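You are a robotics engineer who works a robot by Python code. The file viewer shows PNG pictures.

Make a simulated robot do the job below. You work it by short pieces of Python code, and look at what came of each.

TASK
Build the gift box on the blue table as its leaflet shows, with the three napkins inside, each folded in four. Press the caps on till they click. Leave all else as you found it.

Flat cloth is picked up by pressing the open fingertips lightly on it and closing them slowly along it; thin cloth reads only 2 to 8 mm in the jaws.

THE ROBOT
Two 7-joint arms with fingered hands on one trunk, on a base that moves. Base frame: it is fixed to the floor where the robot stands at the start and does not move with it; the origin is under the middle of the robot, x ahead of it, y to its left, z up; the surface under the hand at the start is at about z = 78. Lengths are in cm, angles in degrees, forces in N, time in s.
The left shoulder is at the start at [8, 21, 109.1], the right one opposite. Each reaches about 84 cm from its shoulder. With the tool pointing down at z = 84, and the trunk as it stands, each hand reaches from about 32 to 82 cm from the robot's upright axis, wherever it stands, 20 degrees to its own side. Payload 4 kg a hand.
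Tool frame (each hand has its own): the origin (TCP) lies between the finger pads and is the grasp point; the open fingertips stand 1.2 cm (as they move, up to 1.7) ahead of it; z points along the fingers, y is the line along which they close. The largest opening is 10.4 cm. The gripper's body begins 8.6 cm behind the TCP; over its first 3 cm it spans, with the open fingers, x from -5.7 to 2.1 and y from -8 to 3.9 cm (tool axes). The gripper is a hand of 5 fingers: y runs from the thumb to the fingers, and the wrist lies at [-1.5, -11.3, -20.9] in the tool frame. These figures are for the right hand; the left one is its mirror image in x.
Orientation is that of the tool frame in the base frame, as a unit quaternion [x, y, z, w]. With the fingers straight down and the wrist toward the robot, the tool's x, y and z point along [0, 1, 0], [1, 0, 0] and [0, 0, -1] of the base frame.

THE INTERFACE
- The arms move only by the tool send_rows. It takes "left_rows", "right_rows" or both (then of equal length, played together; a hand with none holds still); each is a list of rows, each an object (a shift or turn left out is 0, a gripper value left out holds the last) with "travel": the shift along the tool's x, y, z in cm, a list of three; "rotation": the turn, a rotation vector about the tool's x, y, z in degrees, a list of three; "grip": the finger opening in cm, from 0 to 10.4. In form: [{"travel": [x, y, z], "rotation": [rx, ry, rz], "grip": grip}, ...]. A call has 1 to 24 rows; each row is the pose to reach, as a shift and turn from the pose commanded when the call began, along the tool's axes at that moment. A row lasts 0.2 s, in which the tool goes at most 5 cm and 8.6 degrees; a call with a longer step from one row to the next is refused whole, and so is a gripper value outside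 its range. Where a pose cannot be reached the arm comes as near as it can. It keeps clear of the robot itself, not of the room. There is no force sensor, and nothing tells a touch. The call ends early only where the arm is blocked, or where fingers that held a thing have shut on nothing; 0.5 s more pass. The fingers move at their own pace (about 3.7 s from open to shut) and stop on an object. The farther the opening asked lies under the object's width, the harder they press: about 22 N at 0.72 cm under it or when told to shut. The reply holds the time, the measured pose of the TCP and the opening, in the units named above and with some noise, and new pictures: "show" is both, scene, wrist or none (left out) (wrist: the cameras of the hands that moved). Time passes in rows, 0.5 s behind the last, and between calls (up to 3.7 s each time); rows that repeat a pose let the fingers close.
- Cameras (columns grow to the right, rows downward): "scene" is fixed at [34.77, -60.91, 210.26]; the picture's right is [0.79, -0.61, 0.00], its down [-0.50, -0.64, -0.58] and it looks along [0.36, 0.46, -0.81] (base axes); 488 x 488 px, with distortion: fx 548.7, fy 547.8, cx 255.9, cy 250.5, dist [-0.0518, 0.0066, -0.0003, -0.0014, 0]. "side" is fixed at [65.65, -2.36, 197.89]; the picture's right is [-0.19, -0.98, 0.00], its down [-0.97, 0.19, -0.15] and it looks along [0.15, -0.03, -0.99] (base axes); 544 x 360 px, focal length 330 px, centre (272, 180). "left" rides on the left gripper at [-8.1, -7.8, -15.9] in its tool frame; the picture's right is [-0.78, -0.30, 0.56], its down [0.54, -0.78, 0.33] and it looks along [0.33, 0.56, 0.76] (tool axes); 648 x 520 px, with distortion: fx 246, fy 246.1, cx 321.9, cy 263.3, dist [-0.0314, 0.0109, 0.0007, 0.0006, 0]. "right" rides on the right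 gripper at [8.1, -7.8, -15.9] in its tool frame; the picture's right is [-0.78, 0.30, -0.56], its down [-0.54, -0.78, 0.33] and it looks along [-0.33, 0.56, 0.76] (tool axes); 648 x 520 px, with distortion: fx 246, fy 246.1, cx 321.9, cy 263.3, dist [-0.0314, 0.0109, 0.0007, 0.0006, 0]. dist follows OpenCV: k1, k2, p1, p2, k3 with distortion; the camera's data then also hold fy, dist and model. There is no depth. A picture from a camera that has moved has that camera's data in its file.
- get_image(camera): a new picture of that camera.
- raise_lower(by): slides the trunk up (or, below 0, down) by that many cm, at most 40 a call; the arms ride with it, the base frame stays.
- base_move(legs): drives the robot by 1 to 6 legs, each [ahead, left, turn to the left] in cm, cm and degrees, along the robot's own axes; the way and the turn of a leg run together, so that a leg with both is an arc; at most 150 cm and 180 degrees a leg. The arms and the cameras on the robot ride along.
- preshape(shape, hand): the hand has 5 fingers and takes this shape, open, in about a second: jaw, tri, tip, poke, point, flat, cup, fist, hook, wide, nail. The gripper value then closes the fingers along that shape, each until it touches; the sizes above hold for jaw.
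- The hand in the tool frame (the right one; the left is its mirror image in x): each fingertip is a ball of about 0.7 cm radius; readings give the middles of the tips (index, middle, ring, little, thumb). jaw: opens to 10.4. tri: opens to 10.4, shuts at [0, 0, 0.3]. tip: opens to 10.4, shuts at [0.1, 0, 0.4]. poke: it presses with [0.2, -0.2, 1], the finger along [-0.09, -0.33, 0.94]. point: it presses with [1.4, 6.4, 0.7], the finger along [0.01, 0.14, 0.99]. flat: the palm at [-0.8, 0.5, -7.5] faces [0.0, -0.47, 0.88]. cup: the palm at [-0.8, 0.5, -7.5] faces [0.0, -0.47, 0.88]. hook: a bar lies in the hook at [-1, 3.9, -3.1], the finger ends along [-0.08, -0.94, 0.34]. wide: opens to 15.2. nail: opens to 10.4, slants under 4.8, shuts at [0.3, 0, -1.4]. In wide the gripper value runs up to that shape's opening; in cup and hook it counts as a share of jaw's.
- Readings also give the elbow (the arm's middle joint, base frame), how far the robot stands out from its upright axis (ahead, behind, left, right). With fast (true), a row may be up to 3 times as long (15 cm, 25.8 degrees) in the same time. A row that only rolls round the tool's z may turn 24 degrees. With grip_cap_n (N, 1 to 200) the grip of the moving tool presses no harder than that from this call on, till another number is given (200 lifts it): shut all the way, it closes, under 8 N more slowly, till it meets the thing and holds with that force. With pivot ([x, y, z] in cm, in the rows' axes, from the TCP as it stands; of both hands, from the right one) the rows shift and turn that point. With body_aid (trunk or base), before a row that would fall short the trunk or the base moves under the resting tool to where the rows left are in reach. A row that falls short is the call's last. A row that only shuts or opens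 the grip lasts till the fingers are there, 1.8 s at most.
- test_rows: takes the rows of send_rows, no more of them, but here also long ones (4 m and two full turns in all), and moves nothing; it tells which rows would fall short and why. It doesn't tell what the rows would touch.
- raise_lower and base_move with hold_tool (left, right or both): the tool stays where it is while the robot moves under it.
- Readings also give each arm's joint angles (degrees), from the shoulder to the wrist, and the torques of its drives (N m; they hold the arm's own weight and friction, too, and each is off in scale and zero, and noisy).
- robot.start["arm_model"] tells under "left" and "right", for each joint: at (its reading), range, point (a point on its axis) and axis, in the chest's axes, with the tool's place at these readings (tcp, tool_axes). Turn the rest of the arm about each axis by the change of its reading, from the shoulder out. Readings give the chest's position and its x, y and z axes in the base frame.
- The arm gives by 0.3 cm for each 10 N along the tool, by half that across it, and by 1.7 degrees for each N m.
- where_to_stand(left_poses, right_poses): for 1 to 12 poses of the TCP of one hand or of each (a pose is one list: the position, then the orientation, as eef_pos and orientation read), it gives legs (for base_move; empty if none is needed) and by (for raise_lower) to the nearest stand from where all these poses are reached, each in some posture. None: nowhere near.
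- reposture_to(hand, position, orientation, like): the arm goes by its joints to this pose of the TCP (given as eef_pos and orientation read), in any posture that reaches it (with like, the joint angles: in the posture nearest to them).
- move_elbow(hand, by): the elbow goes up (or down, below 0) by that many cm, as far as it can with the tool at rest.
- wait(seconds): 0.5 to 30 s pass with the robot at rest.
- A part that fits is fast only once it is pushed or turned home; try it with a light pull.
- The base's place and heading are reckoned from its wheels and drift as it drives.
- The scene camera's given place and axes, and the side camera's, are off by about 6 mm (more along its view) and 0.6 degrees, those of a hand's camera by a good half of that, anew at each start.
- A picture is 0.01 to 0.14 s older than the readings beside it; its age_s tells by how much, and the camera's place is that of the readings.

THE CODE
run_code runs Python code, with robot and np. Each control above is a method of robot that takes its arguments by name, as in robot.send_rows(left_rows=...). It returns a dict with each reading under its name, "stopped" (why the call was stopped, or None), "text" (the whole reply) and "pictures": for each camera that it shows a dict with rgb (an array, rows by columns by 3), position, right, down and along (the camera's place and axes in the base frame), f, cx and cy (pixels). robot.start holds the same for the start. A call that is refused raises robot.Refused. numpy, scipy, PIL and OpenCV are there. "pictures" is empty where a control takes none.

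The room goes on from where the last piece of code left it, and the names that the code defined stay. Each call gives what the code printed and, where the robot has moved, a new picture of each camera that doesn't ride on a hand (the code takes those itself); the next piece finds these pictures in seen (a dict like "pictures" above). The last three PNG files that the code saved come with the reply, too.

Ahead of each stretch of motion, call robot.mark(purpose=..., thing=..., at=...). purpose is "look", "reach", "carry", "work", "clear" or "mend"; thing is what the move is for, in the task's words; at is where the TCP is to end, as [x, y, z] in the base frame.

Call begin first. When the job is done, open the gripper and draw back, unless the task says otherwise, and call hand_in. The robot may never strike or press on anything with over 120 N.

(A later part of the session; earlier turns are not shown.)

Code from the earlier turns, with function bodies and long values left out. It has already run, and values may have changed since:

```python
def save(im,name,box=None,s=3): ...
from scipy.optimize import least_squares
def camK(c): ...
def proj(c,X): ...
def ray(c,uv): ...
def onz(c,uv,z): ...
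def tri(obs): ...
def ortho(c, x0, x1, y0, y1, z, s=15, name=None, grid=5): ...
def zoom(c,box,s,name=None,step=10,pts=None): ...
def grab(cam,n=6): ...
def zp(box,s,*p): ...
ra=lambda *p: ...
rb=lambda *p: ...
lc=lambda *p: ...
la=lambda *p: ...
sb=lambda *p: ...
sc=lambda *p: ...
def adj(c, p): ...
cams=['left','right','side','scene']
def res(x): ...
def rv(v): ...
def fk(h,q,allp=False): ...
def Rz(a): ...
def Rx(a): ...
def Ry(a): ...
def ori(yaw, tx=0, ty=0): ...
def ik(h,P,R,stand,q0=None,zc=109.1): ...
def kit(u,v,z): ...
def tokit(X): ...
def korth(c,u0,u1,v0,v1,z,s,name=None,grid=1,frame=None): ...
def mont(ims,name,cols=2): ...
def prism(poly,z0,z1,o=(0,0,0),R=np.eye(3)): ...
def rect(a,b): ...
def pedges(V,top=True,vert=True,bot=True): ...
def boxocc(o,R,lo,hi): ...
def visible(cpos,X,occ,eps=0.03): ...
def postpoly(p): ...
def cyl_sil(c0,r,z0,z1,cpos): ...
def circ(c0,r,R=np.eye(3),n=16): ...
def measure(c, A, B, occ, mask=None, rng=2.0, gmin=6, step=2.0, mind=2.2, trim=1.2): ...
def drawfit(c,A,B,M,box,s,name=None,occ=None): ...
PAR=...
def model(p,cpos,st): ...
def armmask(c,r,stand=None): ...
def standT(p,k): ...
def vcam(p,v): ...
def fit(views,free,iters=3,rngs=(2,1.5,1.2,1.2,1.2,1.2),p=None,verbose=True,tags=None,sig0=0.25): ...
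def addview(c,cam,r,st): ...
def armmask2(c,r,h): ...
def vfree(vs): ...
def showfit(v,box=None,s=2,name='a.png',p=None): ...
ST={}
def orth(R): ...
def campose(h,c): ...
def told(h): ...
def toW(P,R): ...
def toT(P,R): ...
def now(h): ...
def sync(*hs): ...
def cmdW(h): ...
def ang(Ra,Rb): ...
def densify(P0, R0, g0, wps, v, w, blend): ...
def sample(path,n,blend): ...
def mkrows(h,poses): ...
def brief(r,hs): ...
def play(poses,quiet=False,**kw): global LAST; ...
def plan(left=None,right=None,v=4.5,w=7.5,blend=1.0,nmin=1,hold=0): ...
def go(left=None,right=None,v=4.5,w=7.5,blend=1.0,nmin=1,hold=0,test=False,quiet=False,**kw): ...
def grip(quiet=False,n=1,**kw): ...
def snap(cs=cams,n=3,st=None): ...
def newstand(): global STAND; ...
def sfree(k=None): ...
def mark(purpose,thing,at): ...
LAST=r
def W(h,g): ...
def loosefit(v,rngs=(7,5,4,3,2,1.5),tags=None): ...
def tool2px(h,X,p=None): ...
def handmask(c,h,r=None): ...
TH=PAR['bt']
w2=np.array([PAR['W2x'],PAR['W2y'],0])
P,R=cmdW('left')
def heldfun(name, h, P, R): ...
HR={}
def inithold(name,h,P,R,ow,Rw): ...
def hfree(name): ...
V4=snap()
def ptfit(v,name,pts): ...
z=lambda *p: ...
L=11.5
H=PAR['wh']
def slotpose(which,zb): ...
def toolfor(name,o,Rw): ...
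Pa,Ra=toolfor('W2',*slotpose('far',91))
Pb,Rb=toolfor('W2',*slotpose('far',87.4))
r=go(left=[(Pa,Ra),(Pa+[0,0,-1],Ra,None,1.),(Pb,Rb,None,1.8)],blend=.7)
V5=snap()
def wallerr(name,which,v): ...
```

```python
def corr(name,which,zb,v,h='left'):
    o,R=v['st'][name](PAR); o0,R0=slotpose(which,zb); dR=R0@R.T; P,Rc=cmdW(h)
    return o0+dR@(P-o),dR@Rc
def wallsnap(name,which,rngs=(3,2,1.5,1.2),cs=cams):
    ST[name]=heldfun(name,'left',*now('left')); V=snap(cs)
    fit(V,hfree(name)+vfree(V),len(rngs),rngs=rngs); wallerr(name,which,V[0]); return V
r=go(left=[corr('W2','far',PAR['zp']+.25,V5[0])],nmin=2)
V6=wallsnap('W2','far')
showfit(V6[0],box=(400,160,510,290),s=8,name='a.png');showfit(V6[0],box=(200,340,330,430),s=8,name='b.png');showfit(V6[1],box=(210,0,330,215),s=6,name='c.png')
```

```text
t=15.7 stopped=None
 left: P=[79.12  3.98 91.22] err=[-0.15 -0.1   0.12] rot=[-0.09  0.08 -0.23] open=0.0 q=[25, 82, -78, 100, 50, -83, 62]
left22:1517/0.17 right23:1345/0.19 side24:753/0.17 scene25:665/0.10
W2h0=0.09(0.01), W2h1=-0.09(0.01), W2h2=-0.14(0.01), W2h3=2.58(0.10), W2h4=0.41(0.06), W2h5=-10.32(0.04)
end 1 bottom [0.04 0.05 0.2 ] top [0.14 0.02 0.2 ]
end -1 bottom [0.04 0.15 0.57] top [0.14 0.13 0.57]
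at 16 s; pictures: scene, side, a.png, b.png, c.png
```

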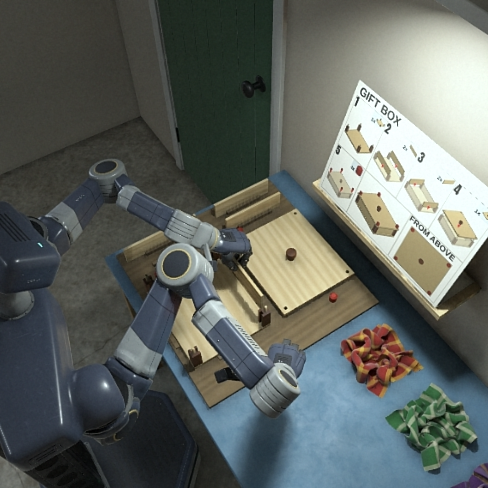

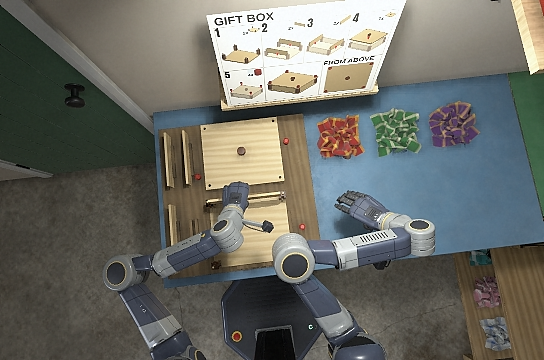

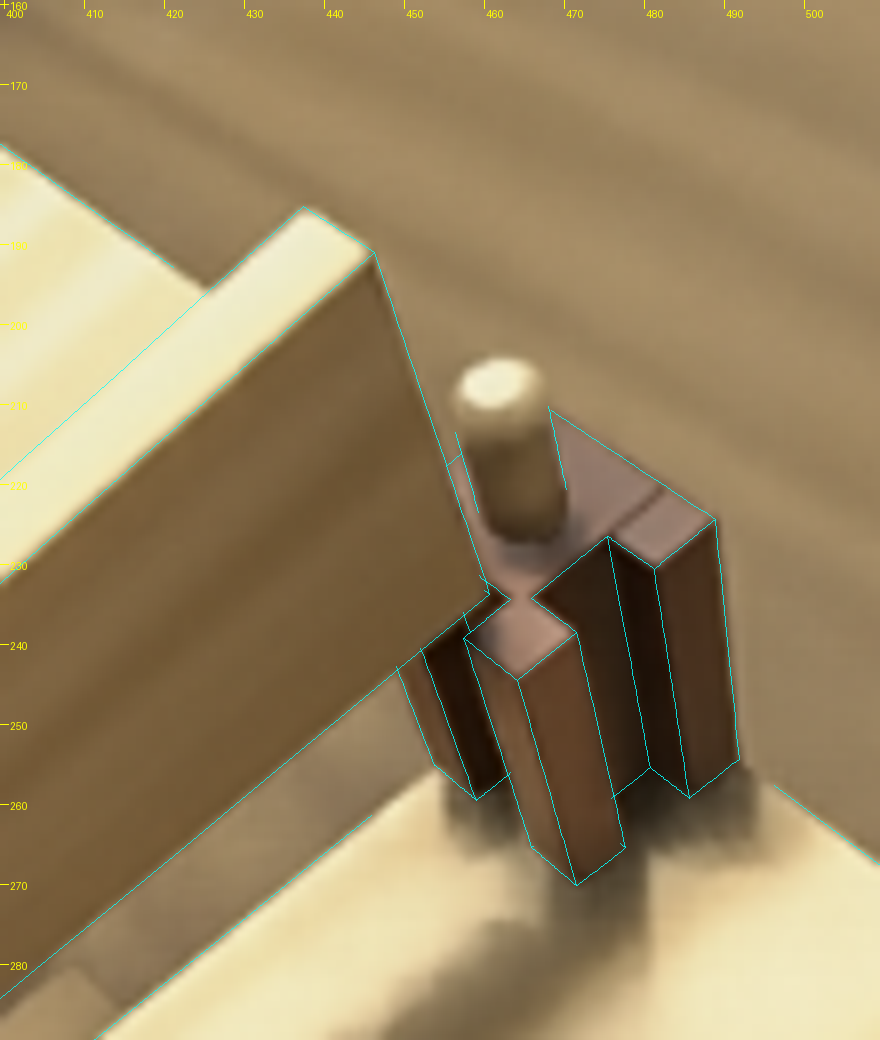

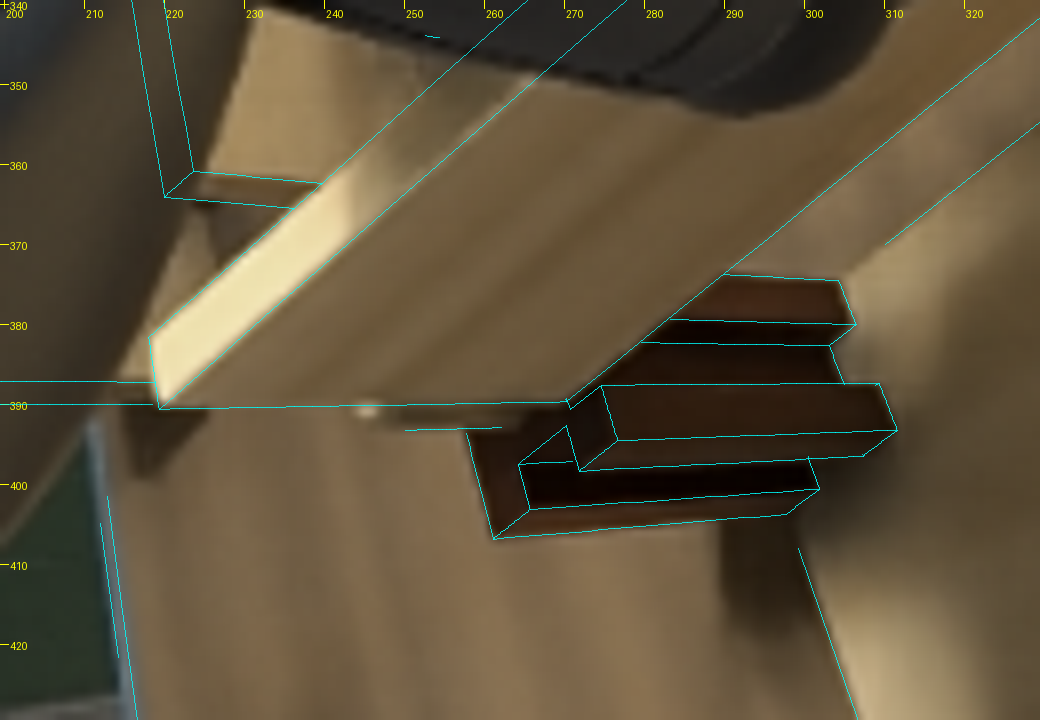

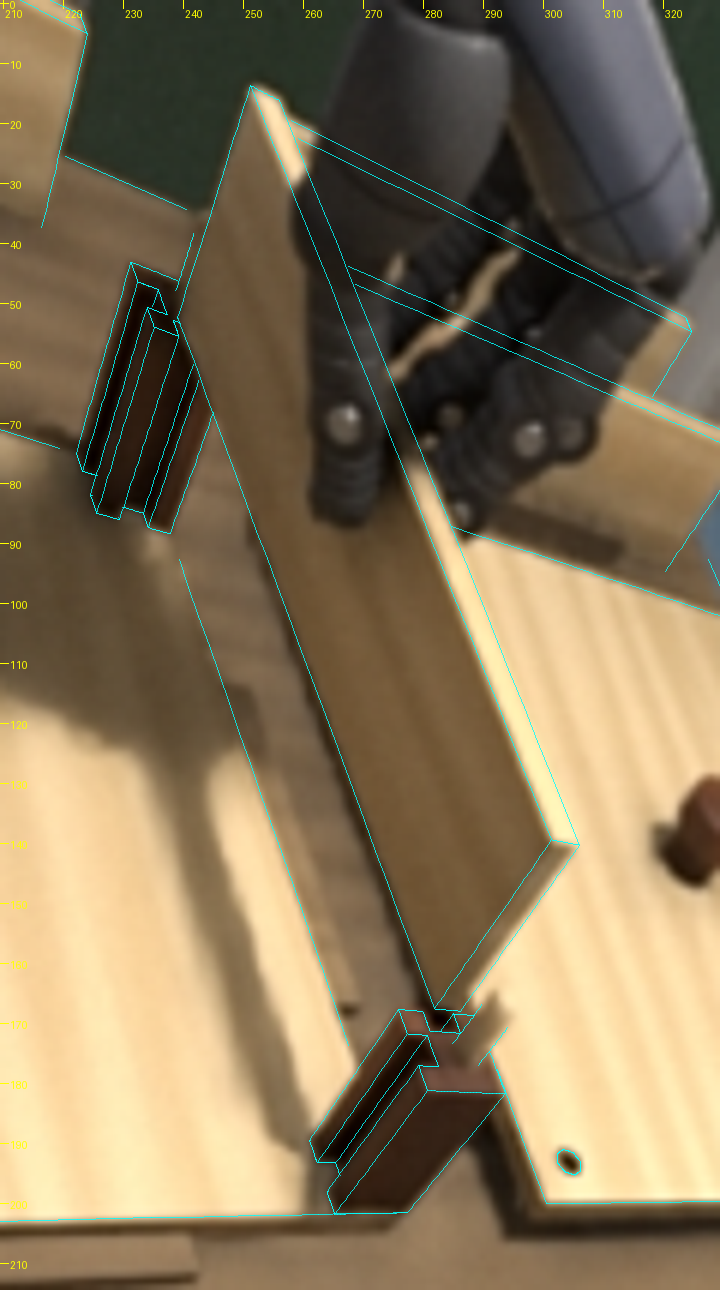

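```python
Pa,Ra=corr('W2','far',PAR['zp']+.3,V6[0])
r=go(left=[(Pa,Ra,None,.15),(Pa+[0,0,-1.0],Ra,None,.35)],blend=0)
print(r['left_joint torques'])
V7=wallsnap('W2','far',rngs=(4,3,2,1.5,1.2))
showfit(V7[0],box=(200,150,520,430),s=4.2,name='a.png');showfit(V7[1],box=(210,0,330,215),s=6,name='b.png')
```

```text
t=16.9 stopped=None
 left: P=[79.19  3.87 90.09] err=[-0.15 -0.09  0.08] rot=[-0.19 -0.16 -0.45] open=0.0 q=[25, 82, -80, 100, 48, -83, 62]
[-0.65, 14.52, 5.52, 0.63, -0.77, 0.34, 0.12]
left26:1576/0.18 right27:1318/0.20 side28:750/0.17 scene29:712/0.10
W2h0=0.11(0.01), W2h1=-0.14(0.01), W2h2=-0.18(0.01), W2h3=2.31(0.10), W2h4=0.37(0.06), W2h5=-10.37(0.04)
end 1 bottom [ 0.03 -0.04 -0.74] top [ 0.05  0.01 -0.74]
end -1 bottom [ 0.03  0.03 -0.68] top [ 0.05  0.09 -0.68]
at 17 s; pictures: scene, side, a.png, b.png
```

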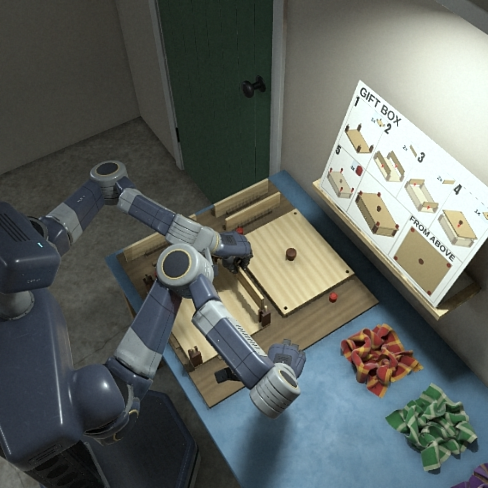

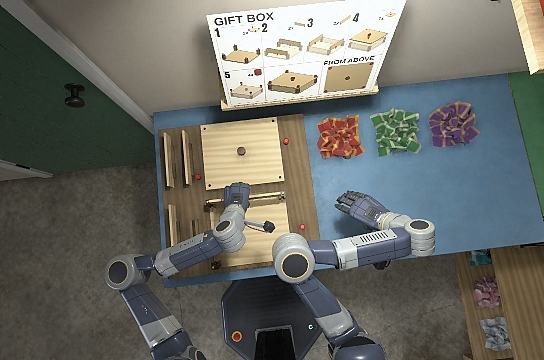

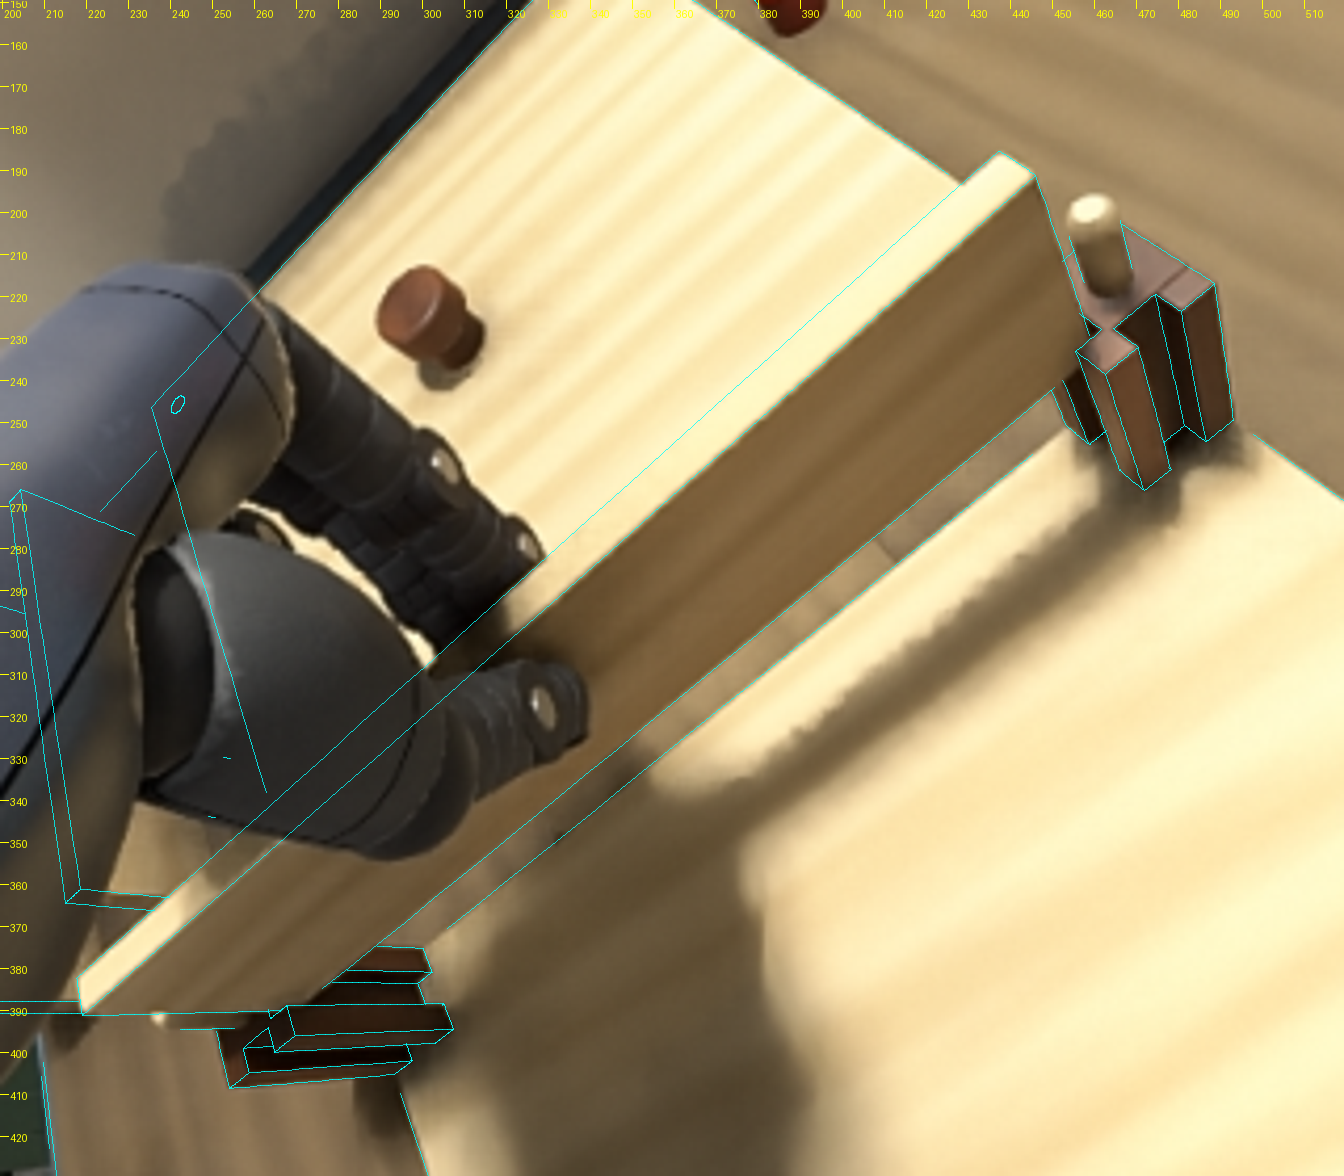

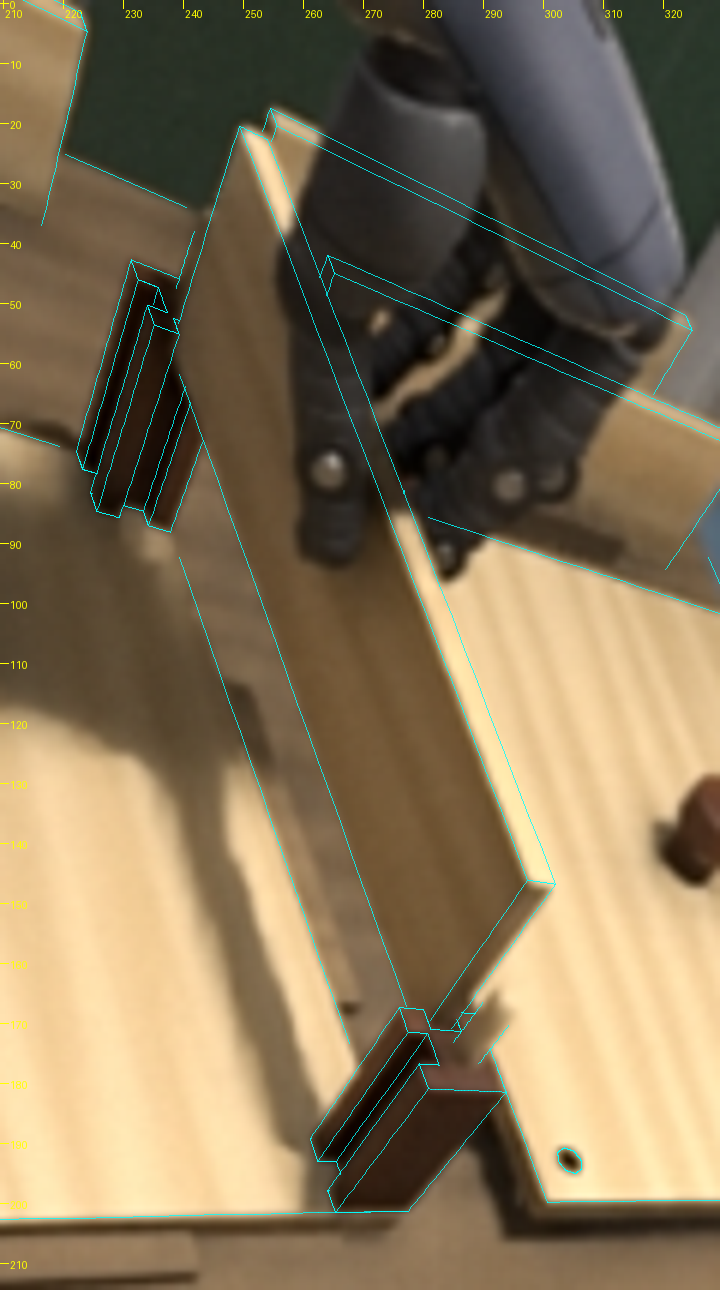

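```python
P,R=cmdW('left')
mark('work','long wall of the gift box',P+[0,0,-5.35])
r=go(left=[(P+[0,0,-4.6],R,None,1.2),(P+[0,0,-5.38],R,None,.4)],blend=0.5)
print(r['left_joint torques'])
V8=wallsnap('W2','far',rngs=(3,2,1.5,1.2))
showfit(V8[0],box=(170,130,520,430),s=4,name='a.png');showfit(V8[1],box=(200,0,330,215),s=6,name='b.png')
```

```text
t=18.3 stopped=None
 left: P=[79.21  3.82 84.8 ] err=[-0.13 -0.15  0.17] rot=[-0.19 -0.21 -0.43] open=0.0 q=[26, 76, -86, 100, 41, -78, 65]
[-0.68, 14.29, 5.25, 1.18, -0.41, 0.29, 0.08]
left30:1144/0.22 right31:1204/0.21 side32:759/0.17 scene33:667/0.09
W2h0=0.10(0.01), W2h1=-0.10(0.01), W2h2=-0.18(0.02), W2h3=2.22(0.16), W2h4=0.62(0.15), W2h5=-10.30(0.10)
end 1 bottom [-0.03 -0.11 -5.97] top [-0.04 -0.04 -5.97]
end -1 bottom [-0.03 -0.03 -6.01] top [-0.04  0.05 -6.01]
at 18 s; pictures: scene, side, a.png, b.png
```

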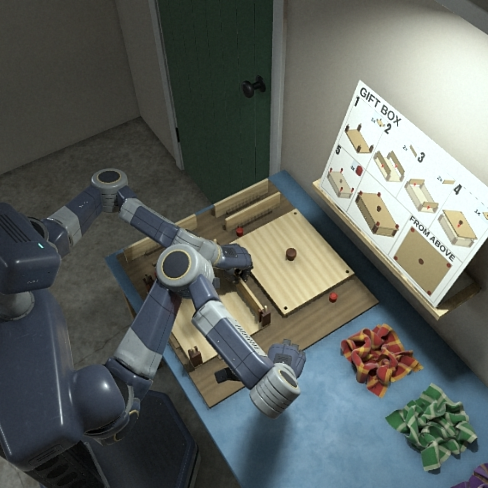

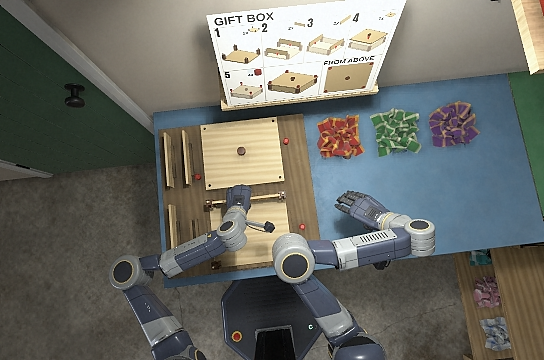

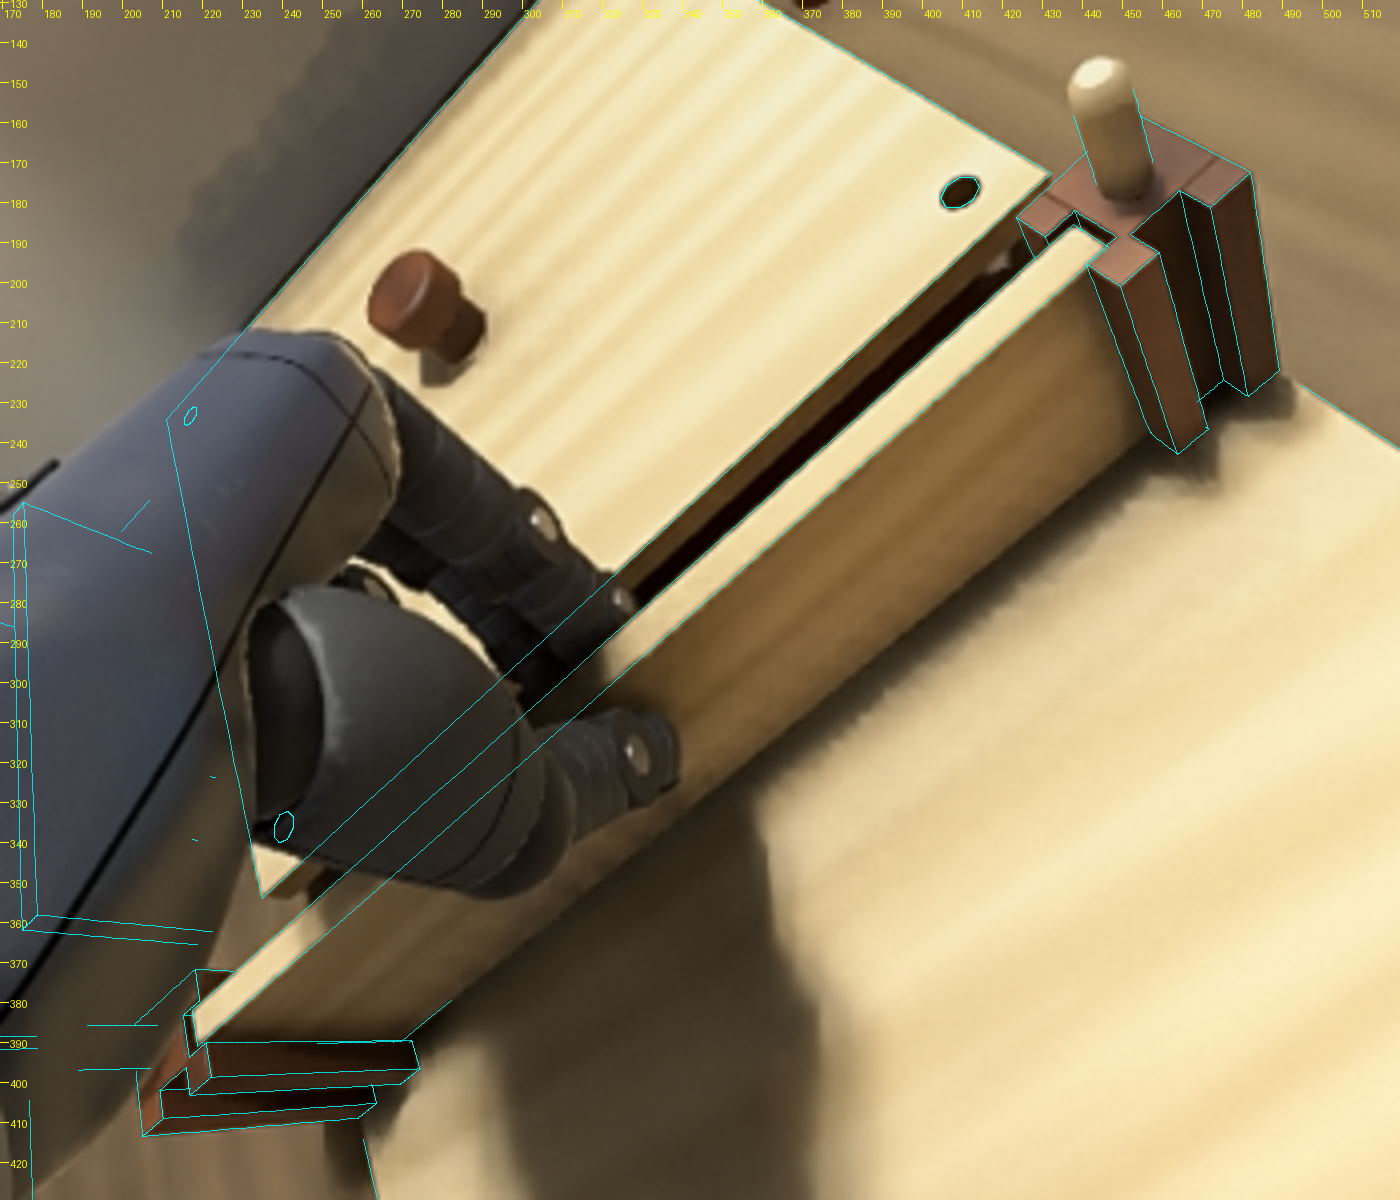

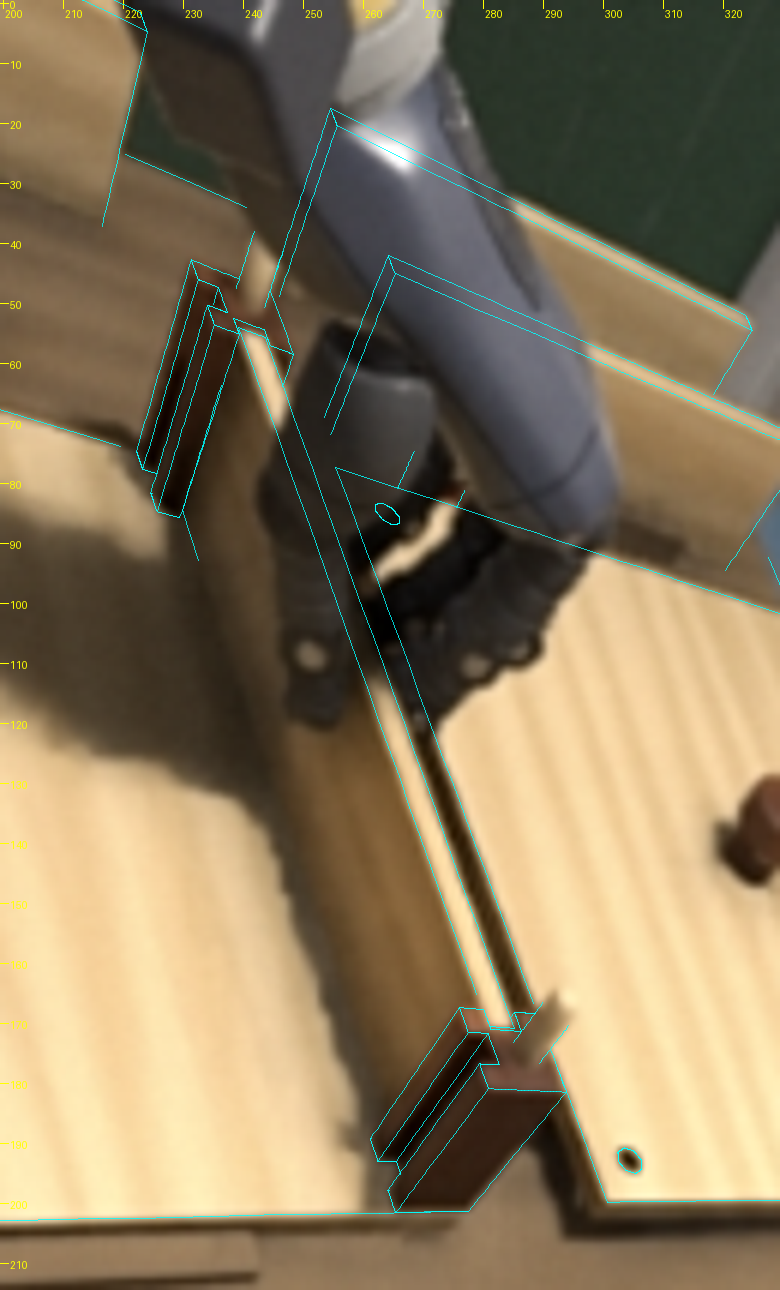

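```python
def homepose(w): return np.array([PAR[w+'x'],PAR[w+'y'],PAR['zb']]),Rz(PAR[w+'t'])
def release(h,g=3.2):
    P,R=cmdW(h); return grip(**{h:g},quiet=True)
P,R=cmdW('left')
mark('clear','long wall of the gift box',P+[0,0,7])
release('left'); ST['W2']='far'
HR['W1']=HR['W2']
for i,x in enumerate([0,-.1,-.18,2.4,0,-10.5]): PAR[f'W1h{i}']=x
Pg,Rg=toolfor('W1',*homepose('W1'))
mark('reach','second long wall of the gift box',Pg)
r=go(left=[(P+[0,0,7],R,None,3),(Pg+[0,0,10],Rg),(Pg+[0,0,3],Rg),(Pg,Rg,None,2)])
V9=snap(['left']); fit(V9,vfree(V9),3,rngs=(3,2,1.5),verbose=2)
r=grip(left=0); print(r['left_fingertips'])
mark('carry','second long wall of the gift box',kit(-10.3,0,91.6))
P,R=cmdW('left')
Pa,Ra=toolfor('W1',*slotpose('near',91)); Pb,Rb=toolfor('W1',*slotpose('near',87.4))
go(left=[(P+[0,0,2],R,None,1.2),(P+[0,0,11.7],R),(Pa,Ra),(Pb,Rb,None,1.8)],test=True)
for Pq in (Pa,Pb): print(ik('left',*toT(Pq,Ra),LAST['robot x, y, heading'],LAST['left_joint angles']))
print(LAST['right_elbow'])
```

```text
t=24.5 stopped=None
 left: P=[70.97 30.66 83.59] err=[0.03 0.05 0.02] rot=[-0.1  -0.04 -0.21] open=3.29 q=[68, 69, -76, 83, 107, -98, -84]
left34:1370/0.20
v34_0=-0.02(0.01), v34_1=0.01(0.01), v34_2=0.05(0.01), v34_3=-0.12(0.02), v34_4=0.12(0.02), v34_5=-0.01(0.01)
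t=26.6 stopped=None
 left: P=[71.   30.6  83.61] err=[ 0.06 -0.01  0.04] rot=[-0.09 -0.04 -0.15] open=0.22 q=[67, 69, -76, 83, 107, -98, -83]
[[-0.67, 0.75, 0.39], [1.19, 0.5, 0.21], [2.81, 0.11, -0.01], [4.19, 0.3, -1.18], [-0.25, -1.04, 0.23]]
18 rows; every row is in reach
left fingertips at the last pose, as now bent (base frame): [[59.5, 4.7, 91.5], [59.8, 6.5, 91.6], [59.9, 8.2, 91.9], [60.3, 9.5, 93.1], [57.9, 5.6, 91.7]]
(array([ 20.21, 105.34, -75.63, 133.4 ,  72.64, -98.93, 101.67]), np.float64(0.0015137667691407116), np.float64(13.60178575633131), array([ 64.22,  35.2 , 116.71]))
(array([ 18.68, 100.65, -84.88, 135.15,  63.39, -97.08, 105.05]), np.float64(0.0015673128757712998), np.float64(11.854632178760369), array([ 64.9 ,  34.63, 114.62]))
[59.8, -5.8, 119.3]
at 27 s; pictures: scene, side
```

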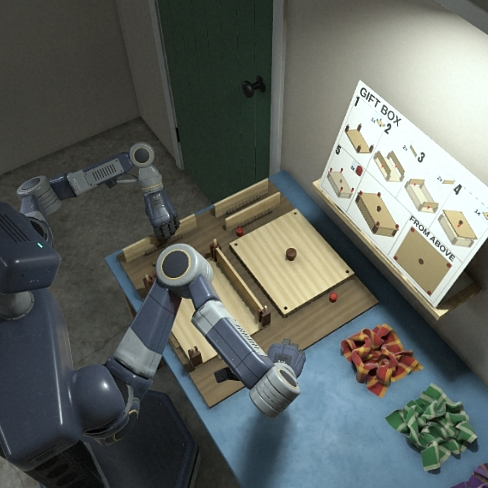

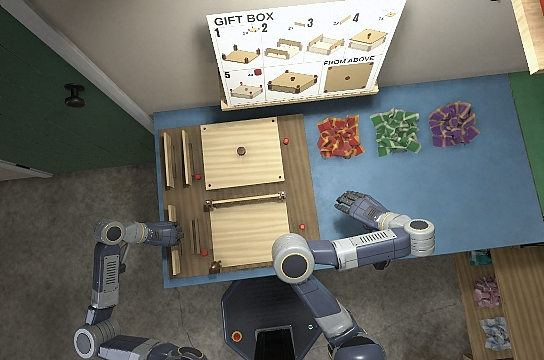

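```python
ROBS2=(np.array([65,-32,98.]),ori(45+TH))
r=go(left=[(P+[0,0,2],R,None,1.2),(P+[0,0,11.7],R),(Pa,Ra),(Pa+[0,0,-1],Ra,None,1.),(Pb+[0,0,.6],Rb,None,1.8)],right=[ROBS2],blend=.7)
print(r['left_fingertips'],r['right_elbow'])
V10=wallsnap('W1','near',rngs=(6,4,3,2,1.5,1.2))
showfit(V10[0],box=(170,130,520,430),s=4,name='a.png');showfit(V10[1],box=(0,0,300,250),s=4.5,name='b.png')
```

```text
t=31.8 stopped=None
 left: P=[58.61  5.64 92.3 ] err=[-0.09  0.03  0.06] rot=[ 0.2  -0.06 -0.57] open=0.04 q=[18, 105, -83, 135, 67, -96, 106]
 right: P=[ 64.94 -31.98  98.08] err=[-0.06  0.02  0.08] rot=[ 0.1   0.17 -0.1 ] open=10.36 q=[-12, 112, 86, 100, -83, -114, -128]
[[-0.28, 0.73, 0.35], [1.11, 0.49, 0.42], [2.81, 0.08, 0.04], [4.19, 0.3, -1.18], [0.14, -1.05, 0.2]] [61.0, -10.8, 120.0]
left35:1545/0.17 right36:1462/0.23 side37:770/0.16 scene38:704/0.08
W1h0=0.22(0.01), W1h1=-0.08(0.01), W1h2=-0.13(0.01), W1h3=3.15(0.08), W1h4=1.03(0.06), W1h5=-12.36(0.03)
end 1 bottom [0.32 0.34 1.72] top [0.19 0.27 1.72]
end -1 bottom [ 0.34 -0.19  1.21] top [ 0.2  -0.25  1.21]
at 32 s; pictures: scene, side, a.png, b.png
```

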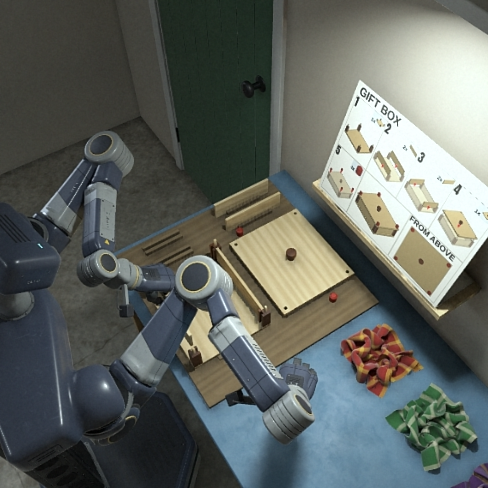

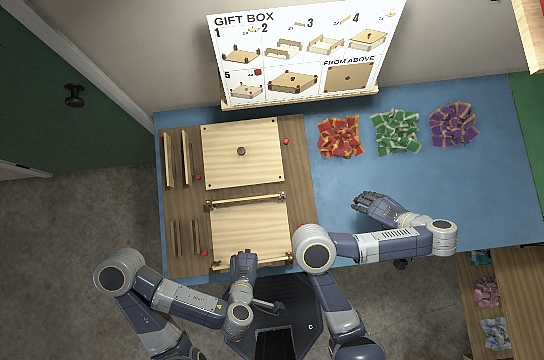

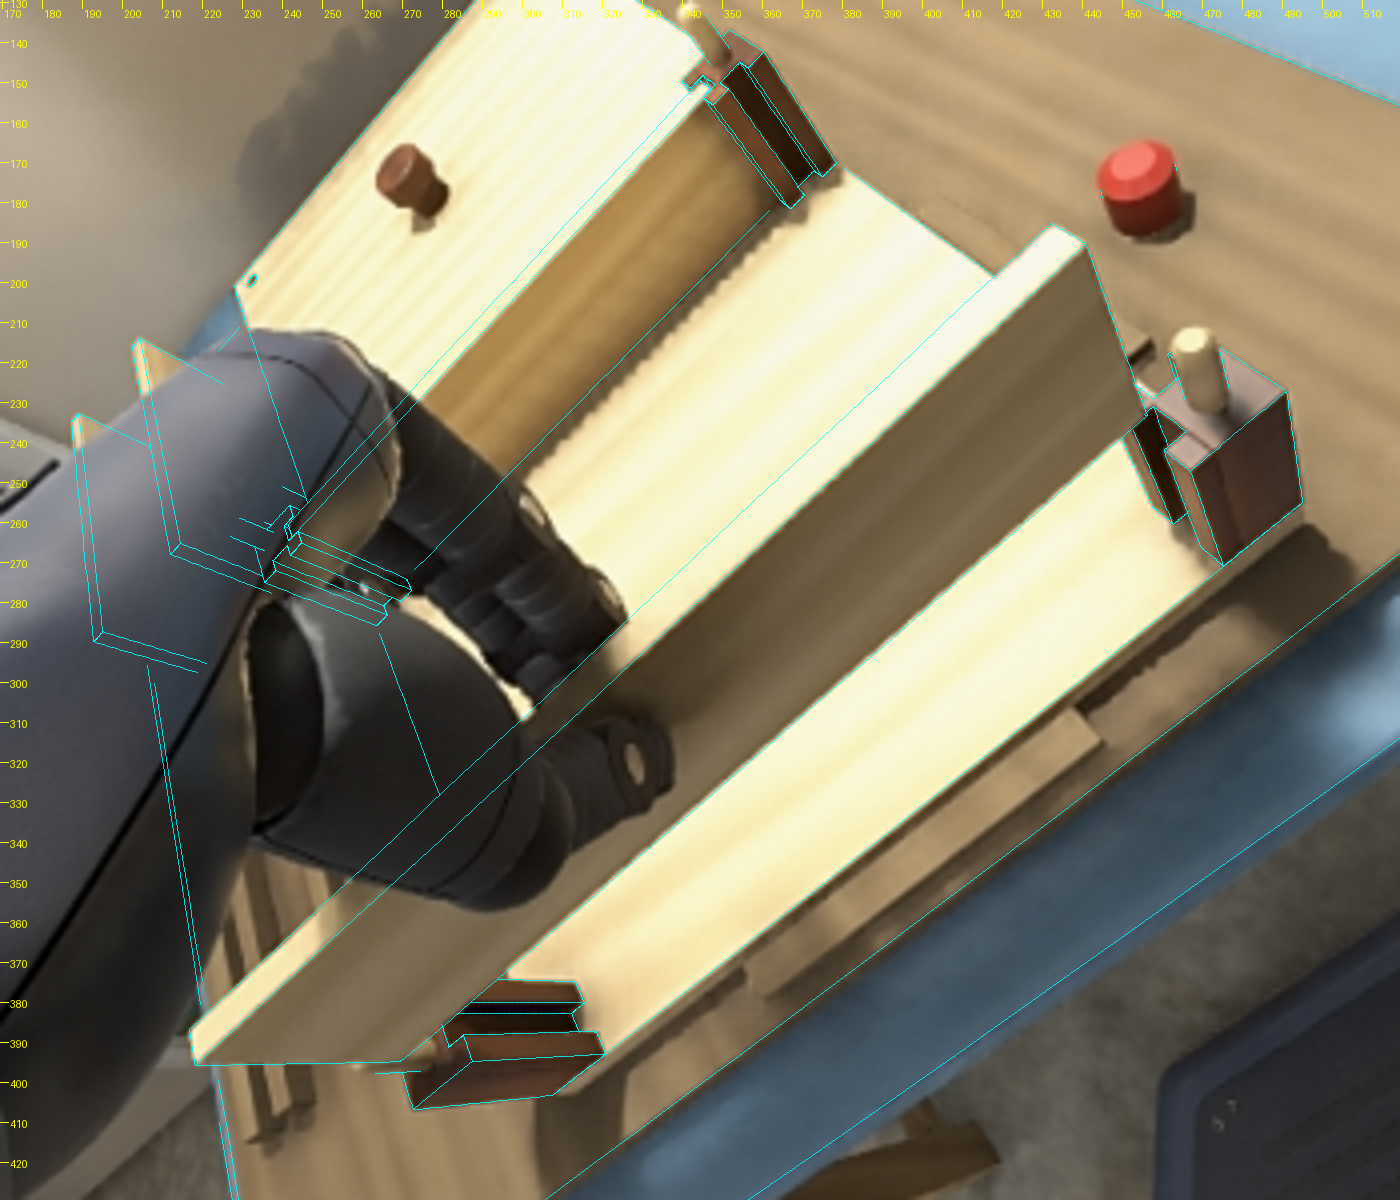

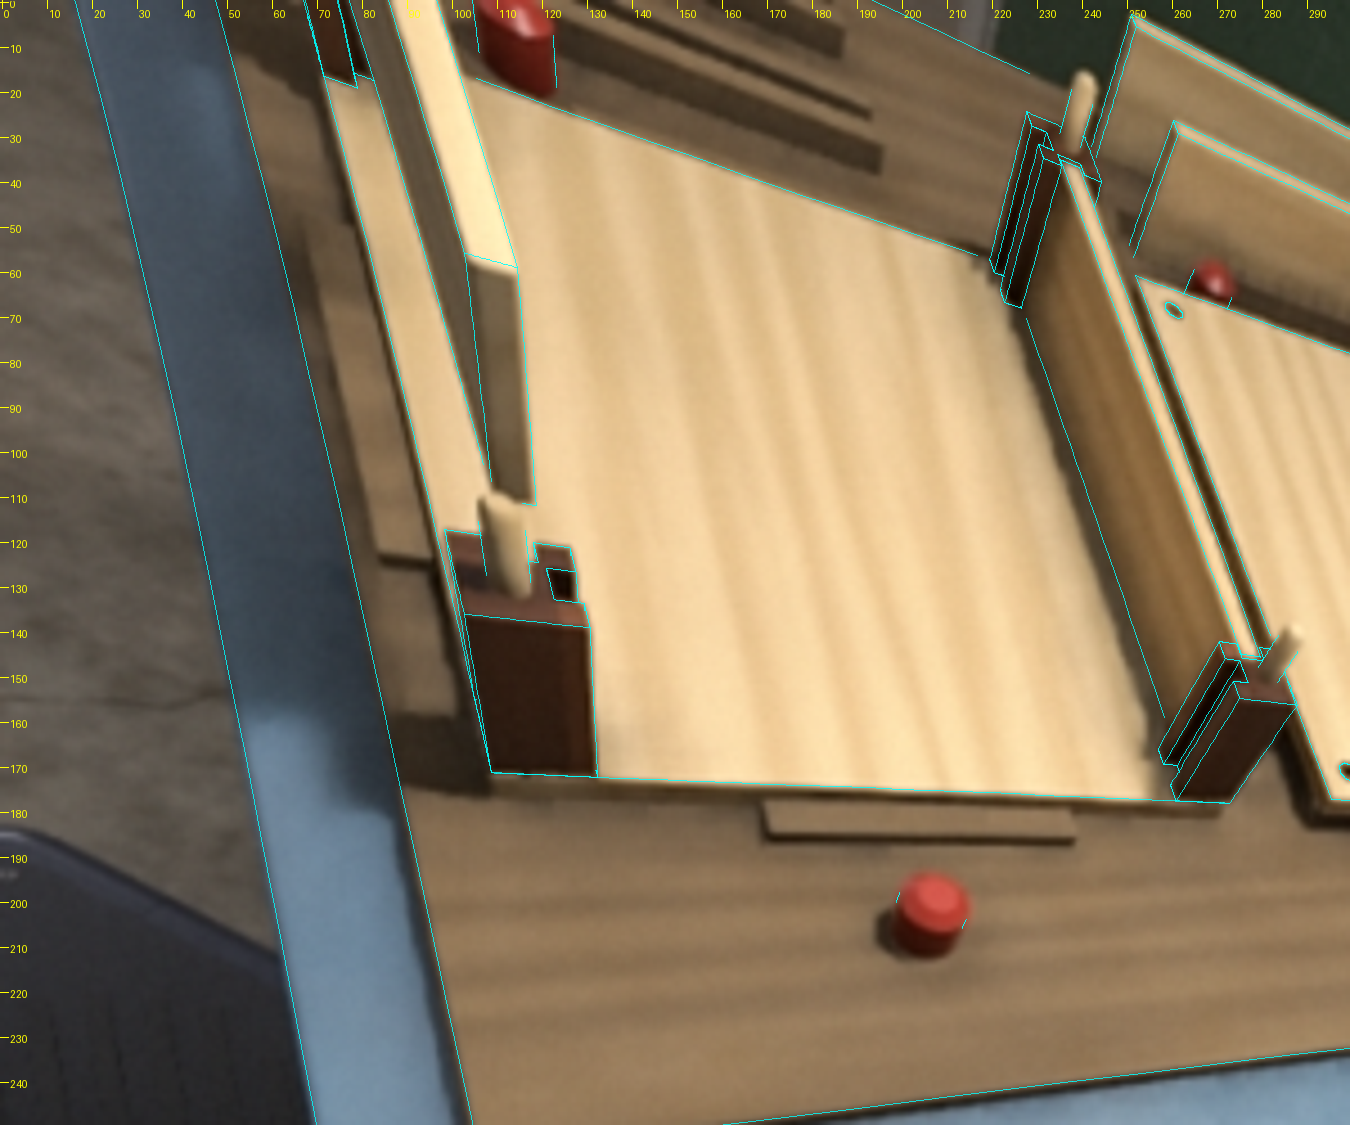

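```python
r=go(left=[corr('W1','near',PAR['zp']+.3,V10[0])],nmin=2)
V11=wallsnap('W1','near')
showfit(V11[0],box=(200,150,520,430),s=4,name='a.png')
```

```text
t=32.7 stopped=None
 left: P=[58.53  5.37 91.12] err=[-0.18  0.    0.03] rot=[-0.08  0.02 -0.23] open=0.04 q=[19, 103, -87, 137, 62, -94, 108]
left39:1555/0.17 right40:1405/0.20 side41:771/0.16 scene42:707/0.08
W1h0=0.18(0.01), W1h1=-0.05(0.01), W1h2=-0.08(0.01), W1h3=3.30(0.08), W1h4=1.31(0.05), W1h5=-12.51(0.03)
end 1 bottom [-0.09  0.18  0.22] top [-0.09  0.16  0.22]
end -1 bottom [-0.09 -0.02  0.22] top [-0.08 -0.04  0.22]
at 33 s; pictures: scene, side, a.png
```

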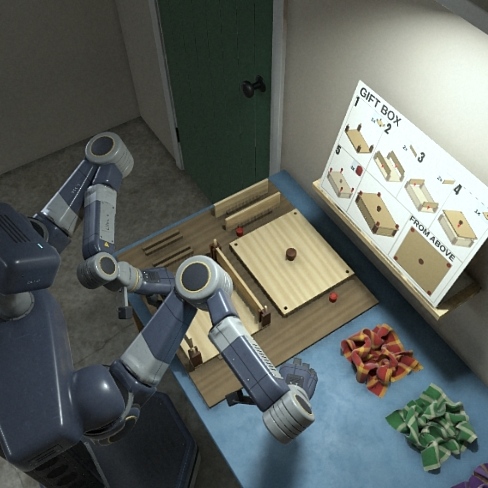

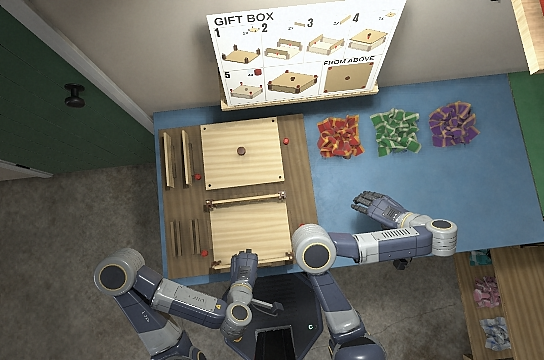

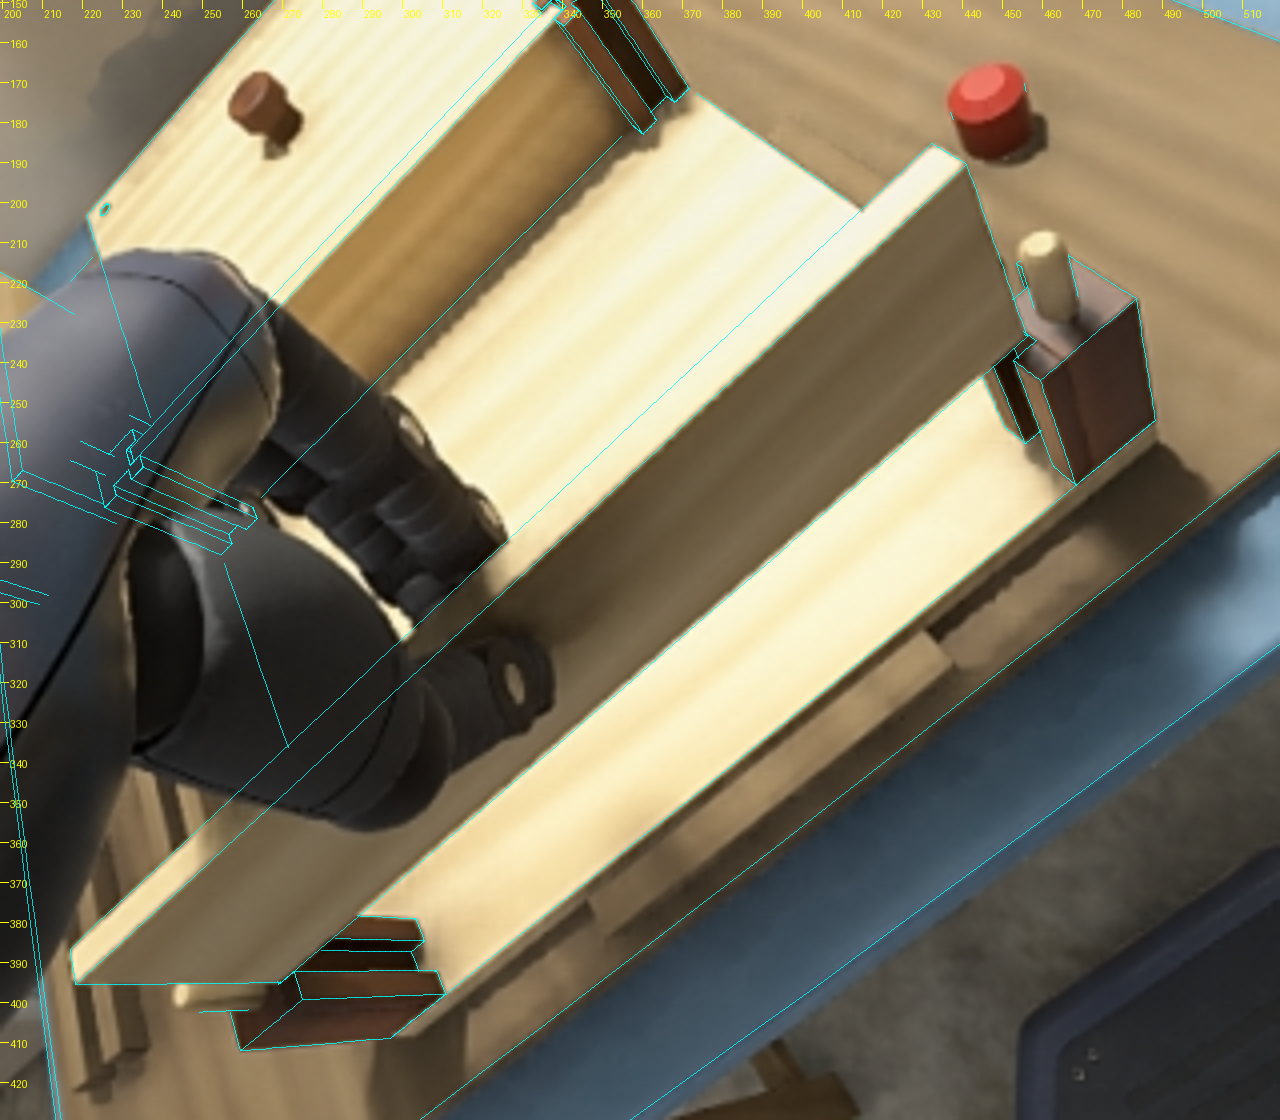

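```python
Pa,Ra=corr('W1','near',PAR['zp']+.22,V11[0])
r=go(left=[(Pa,Ra,None,.1),(Pa+[0,0,-.9],Ra,None,.35)],blend=0)
V12=wallsnap('W1','near',rngs=(4,3,2,1.5,1.2))
showfit(V12[0],box=(200,150,520,430),s=4,name='a.png')
```

```text
t=33.8 stopped=None
 left: P=[58.63  5.47 90.26] err=[-0.15  0.03  0.08] rot=[-0.08  0.28 -0.24] open=0.04 q=[19, 102, -89, 137, 60, -92, 107]
left43:1575/0.19 right44:1369/0.19 side45:769/0.17 scene46:709/0.08
W1h0=0.17(0.01), W1h1=-0.05(0.01), W1h2=-0.09(0.01), W1h3=3.04(0.08), W1h4=1.44(0.05), W1h5=-12.33(0.03)
end 1 bottom [ 0.03 -0.06 -0.6 ] top [ 0.02 -0.06 -0.6 ]
end -1 bottom [ 0.03  0.01 -0.64] top [ 0.02  0.02 -0.64]
at 34 s; pictures: scene, side, a.png
```

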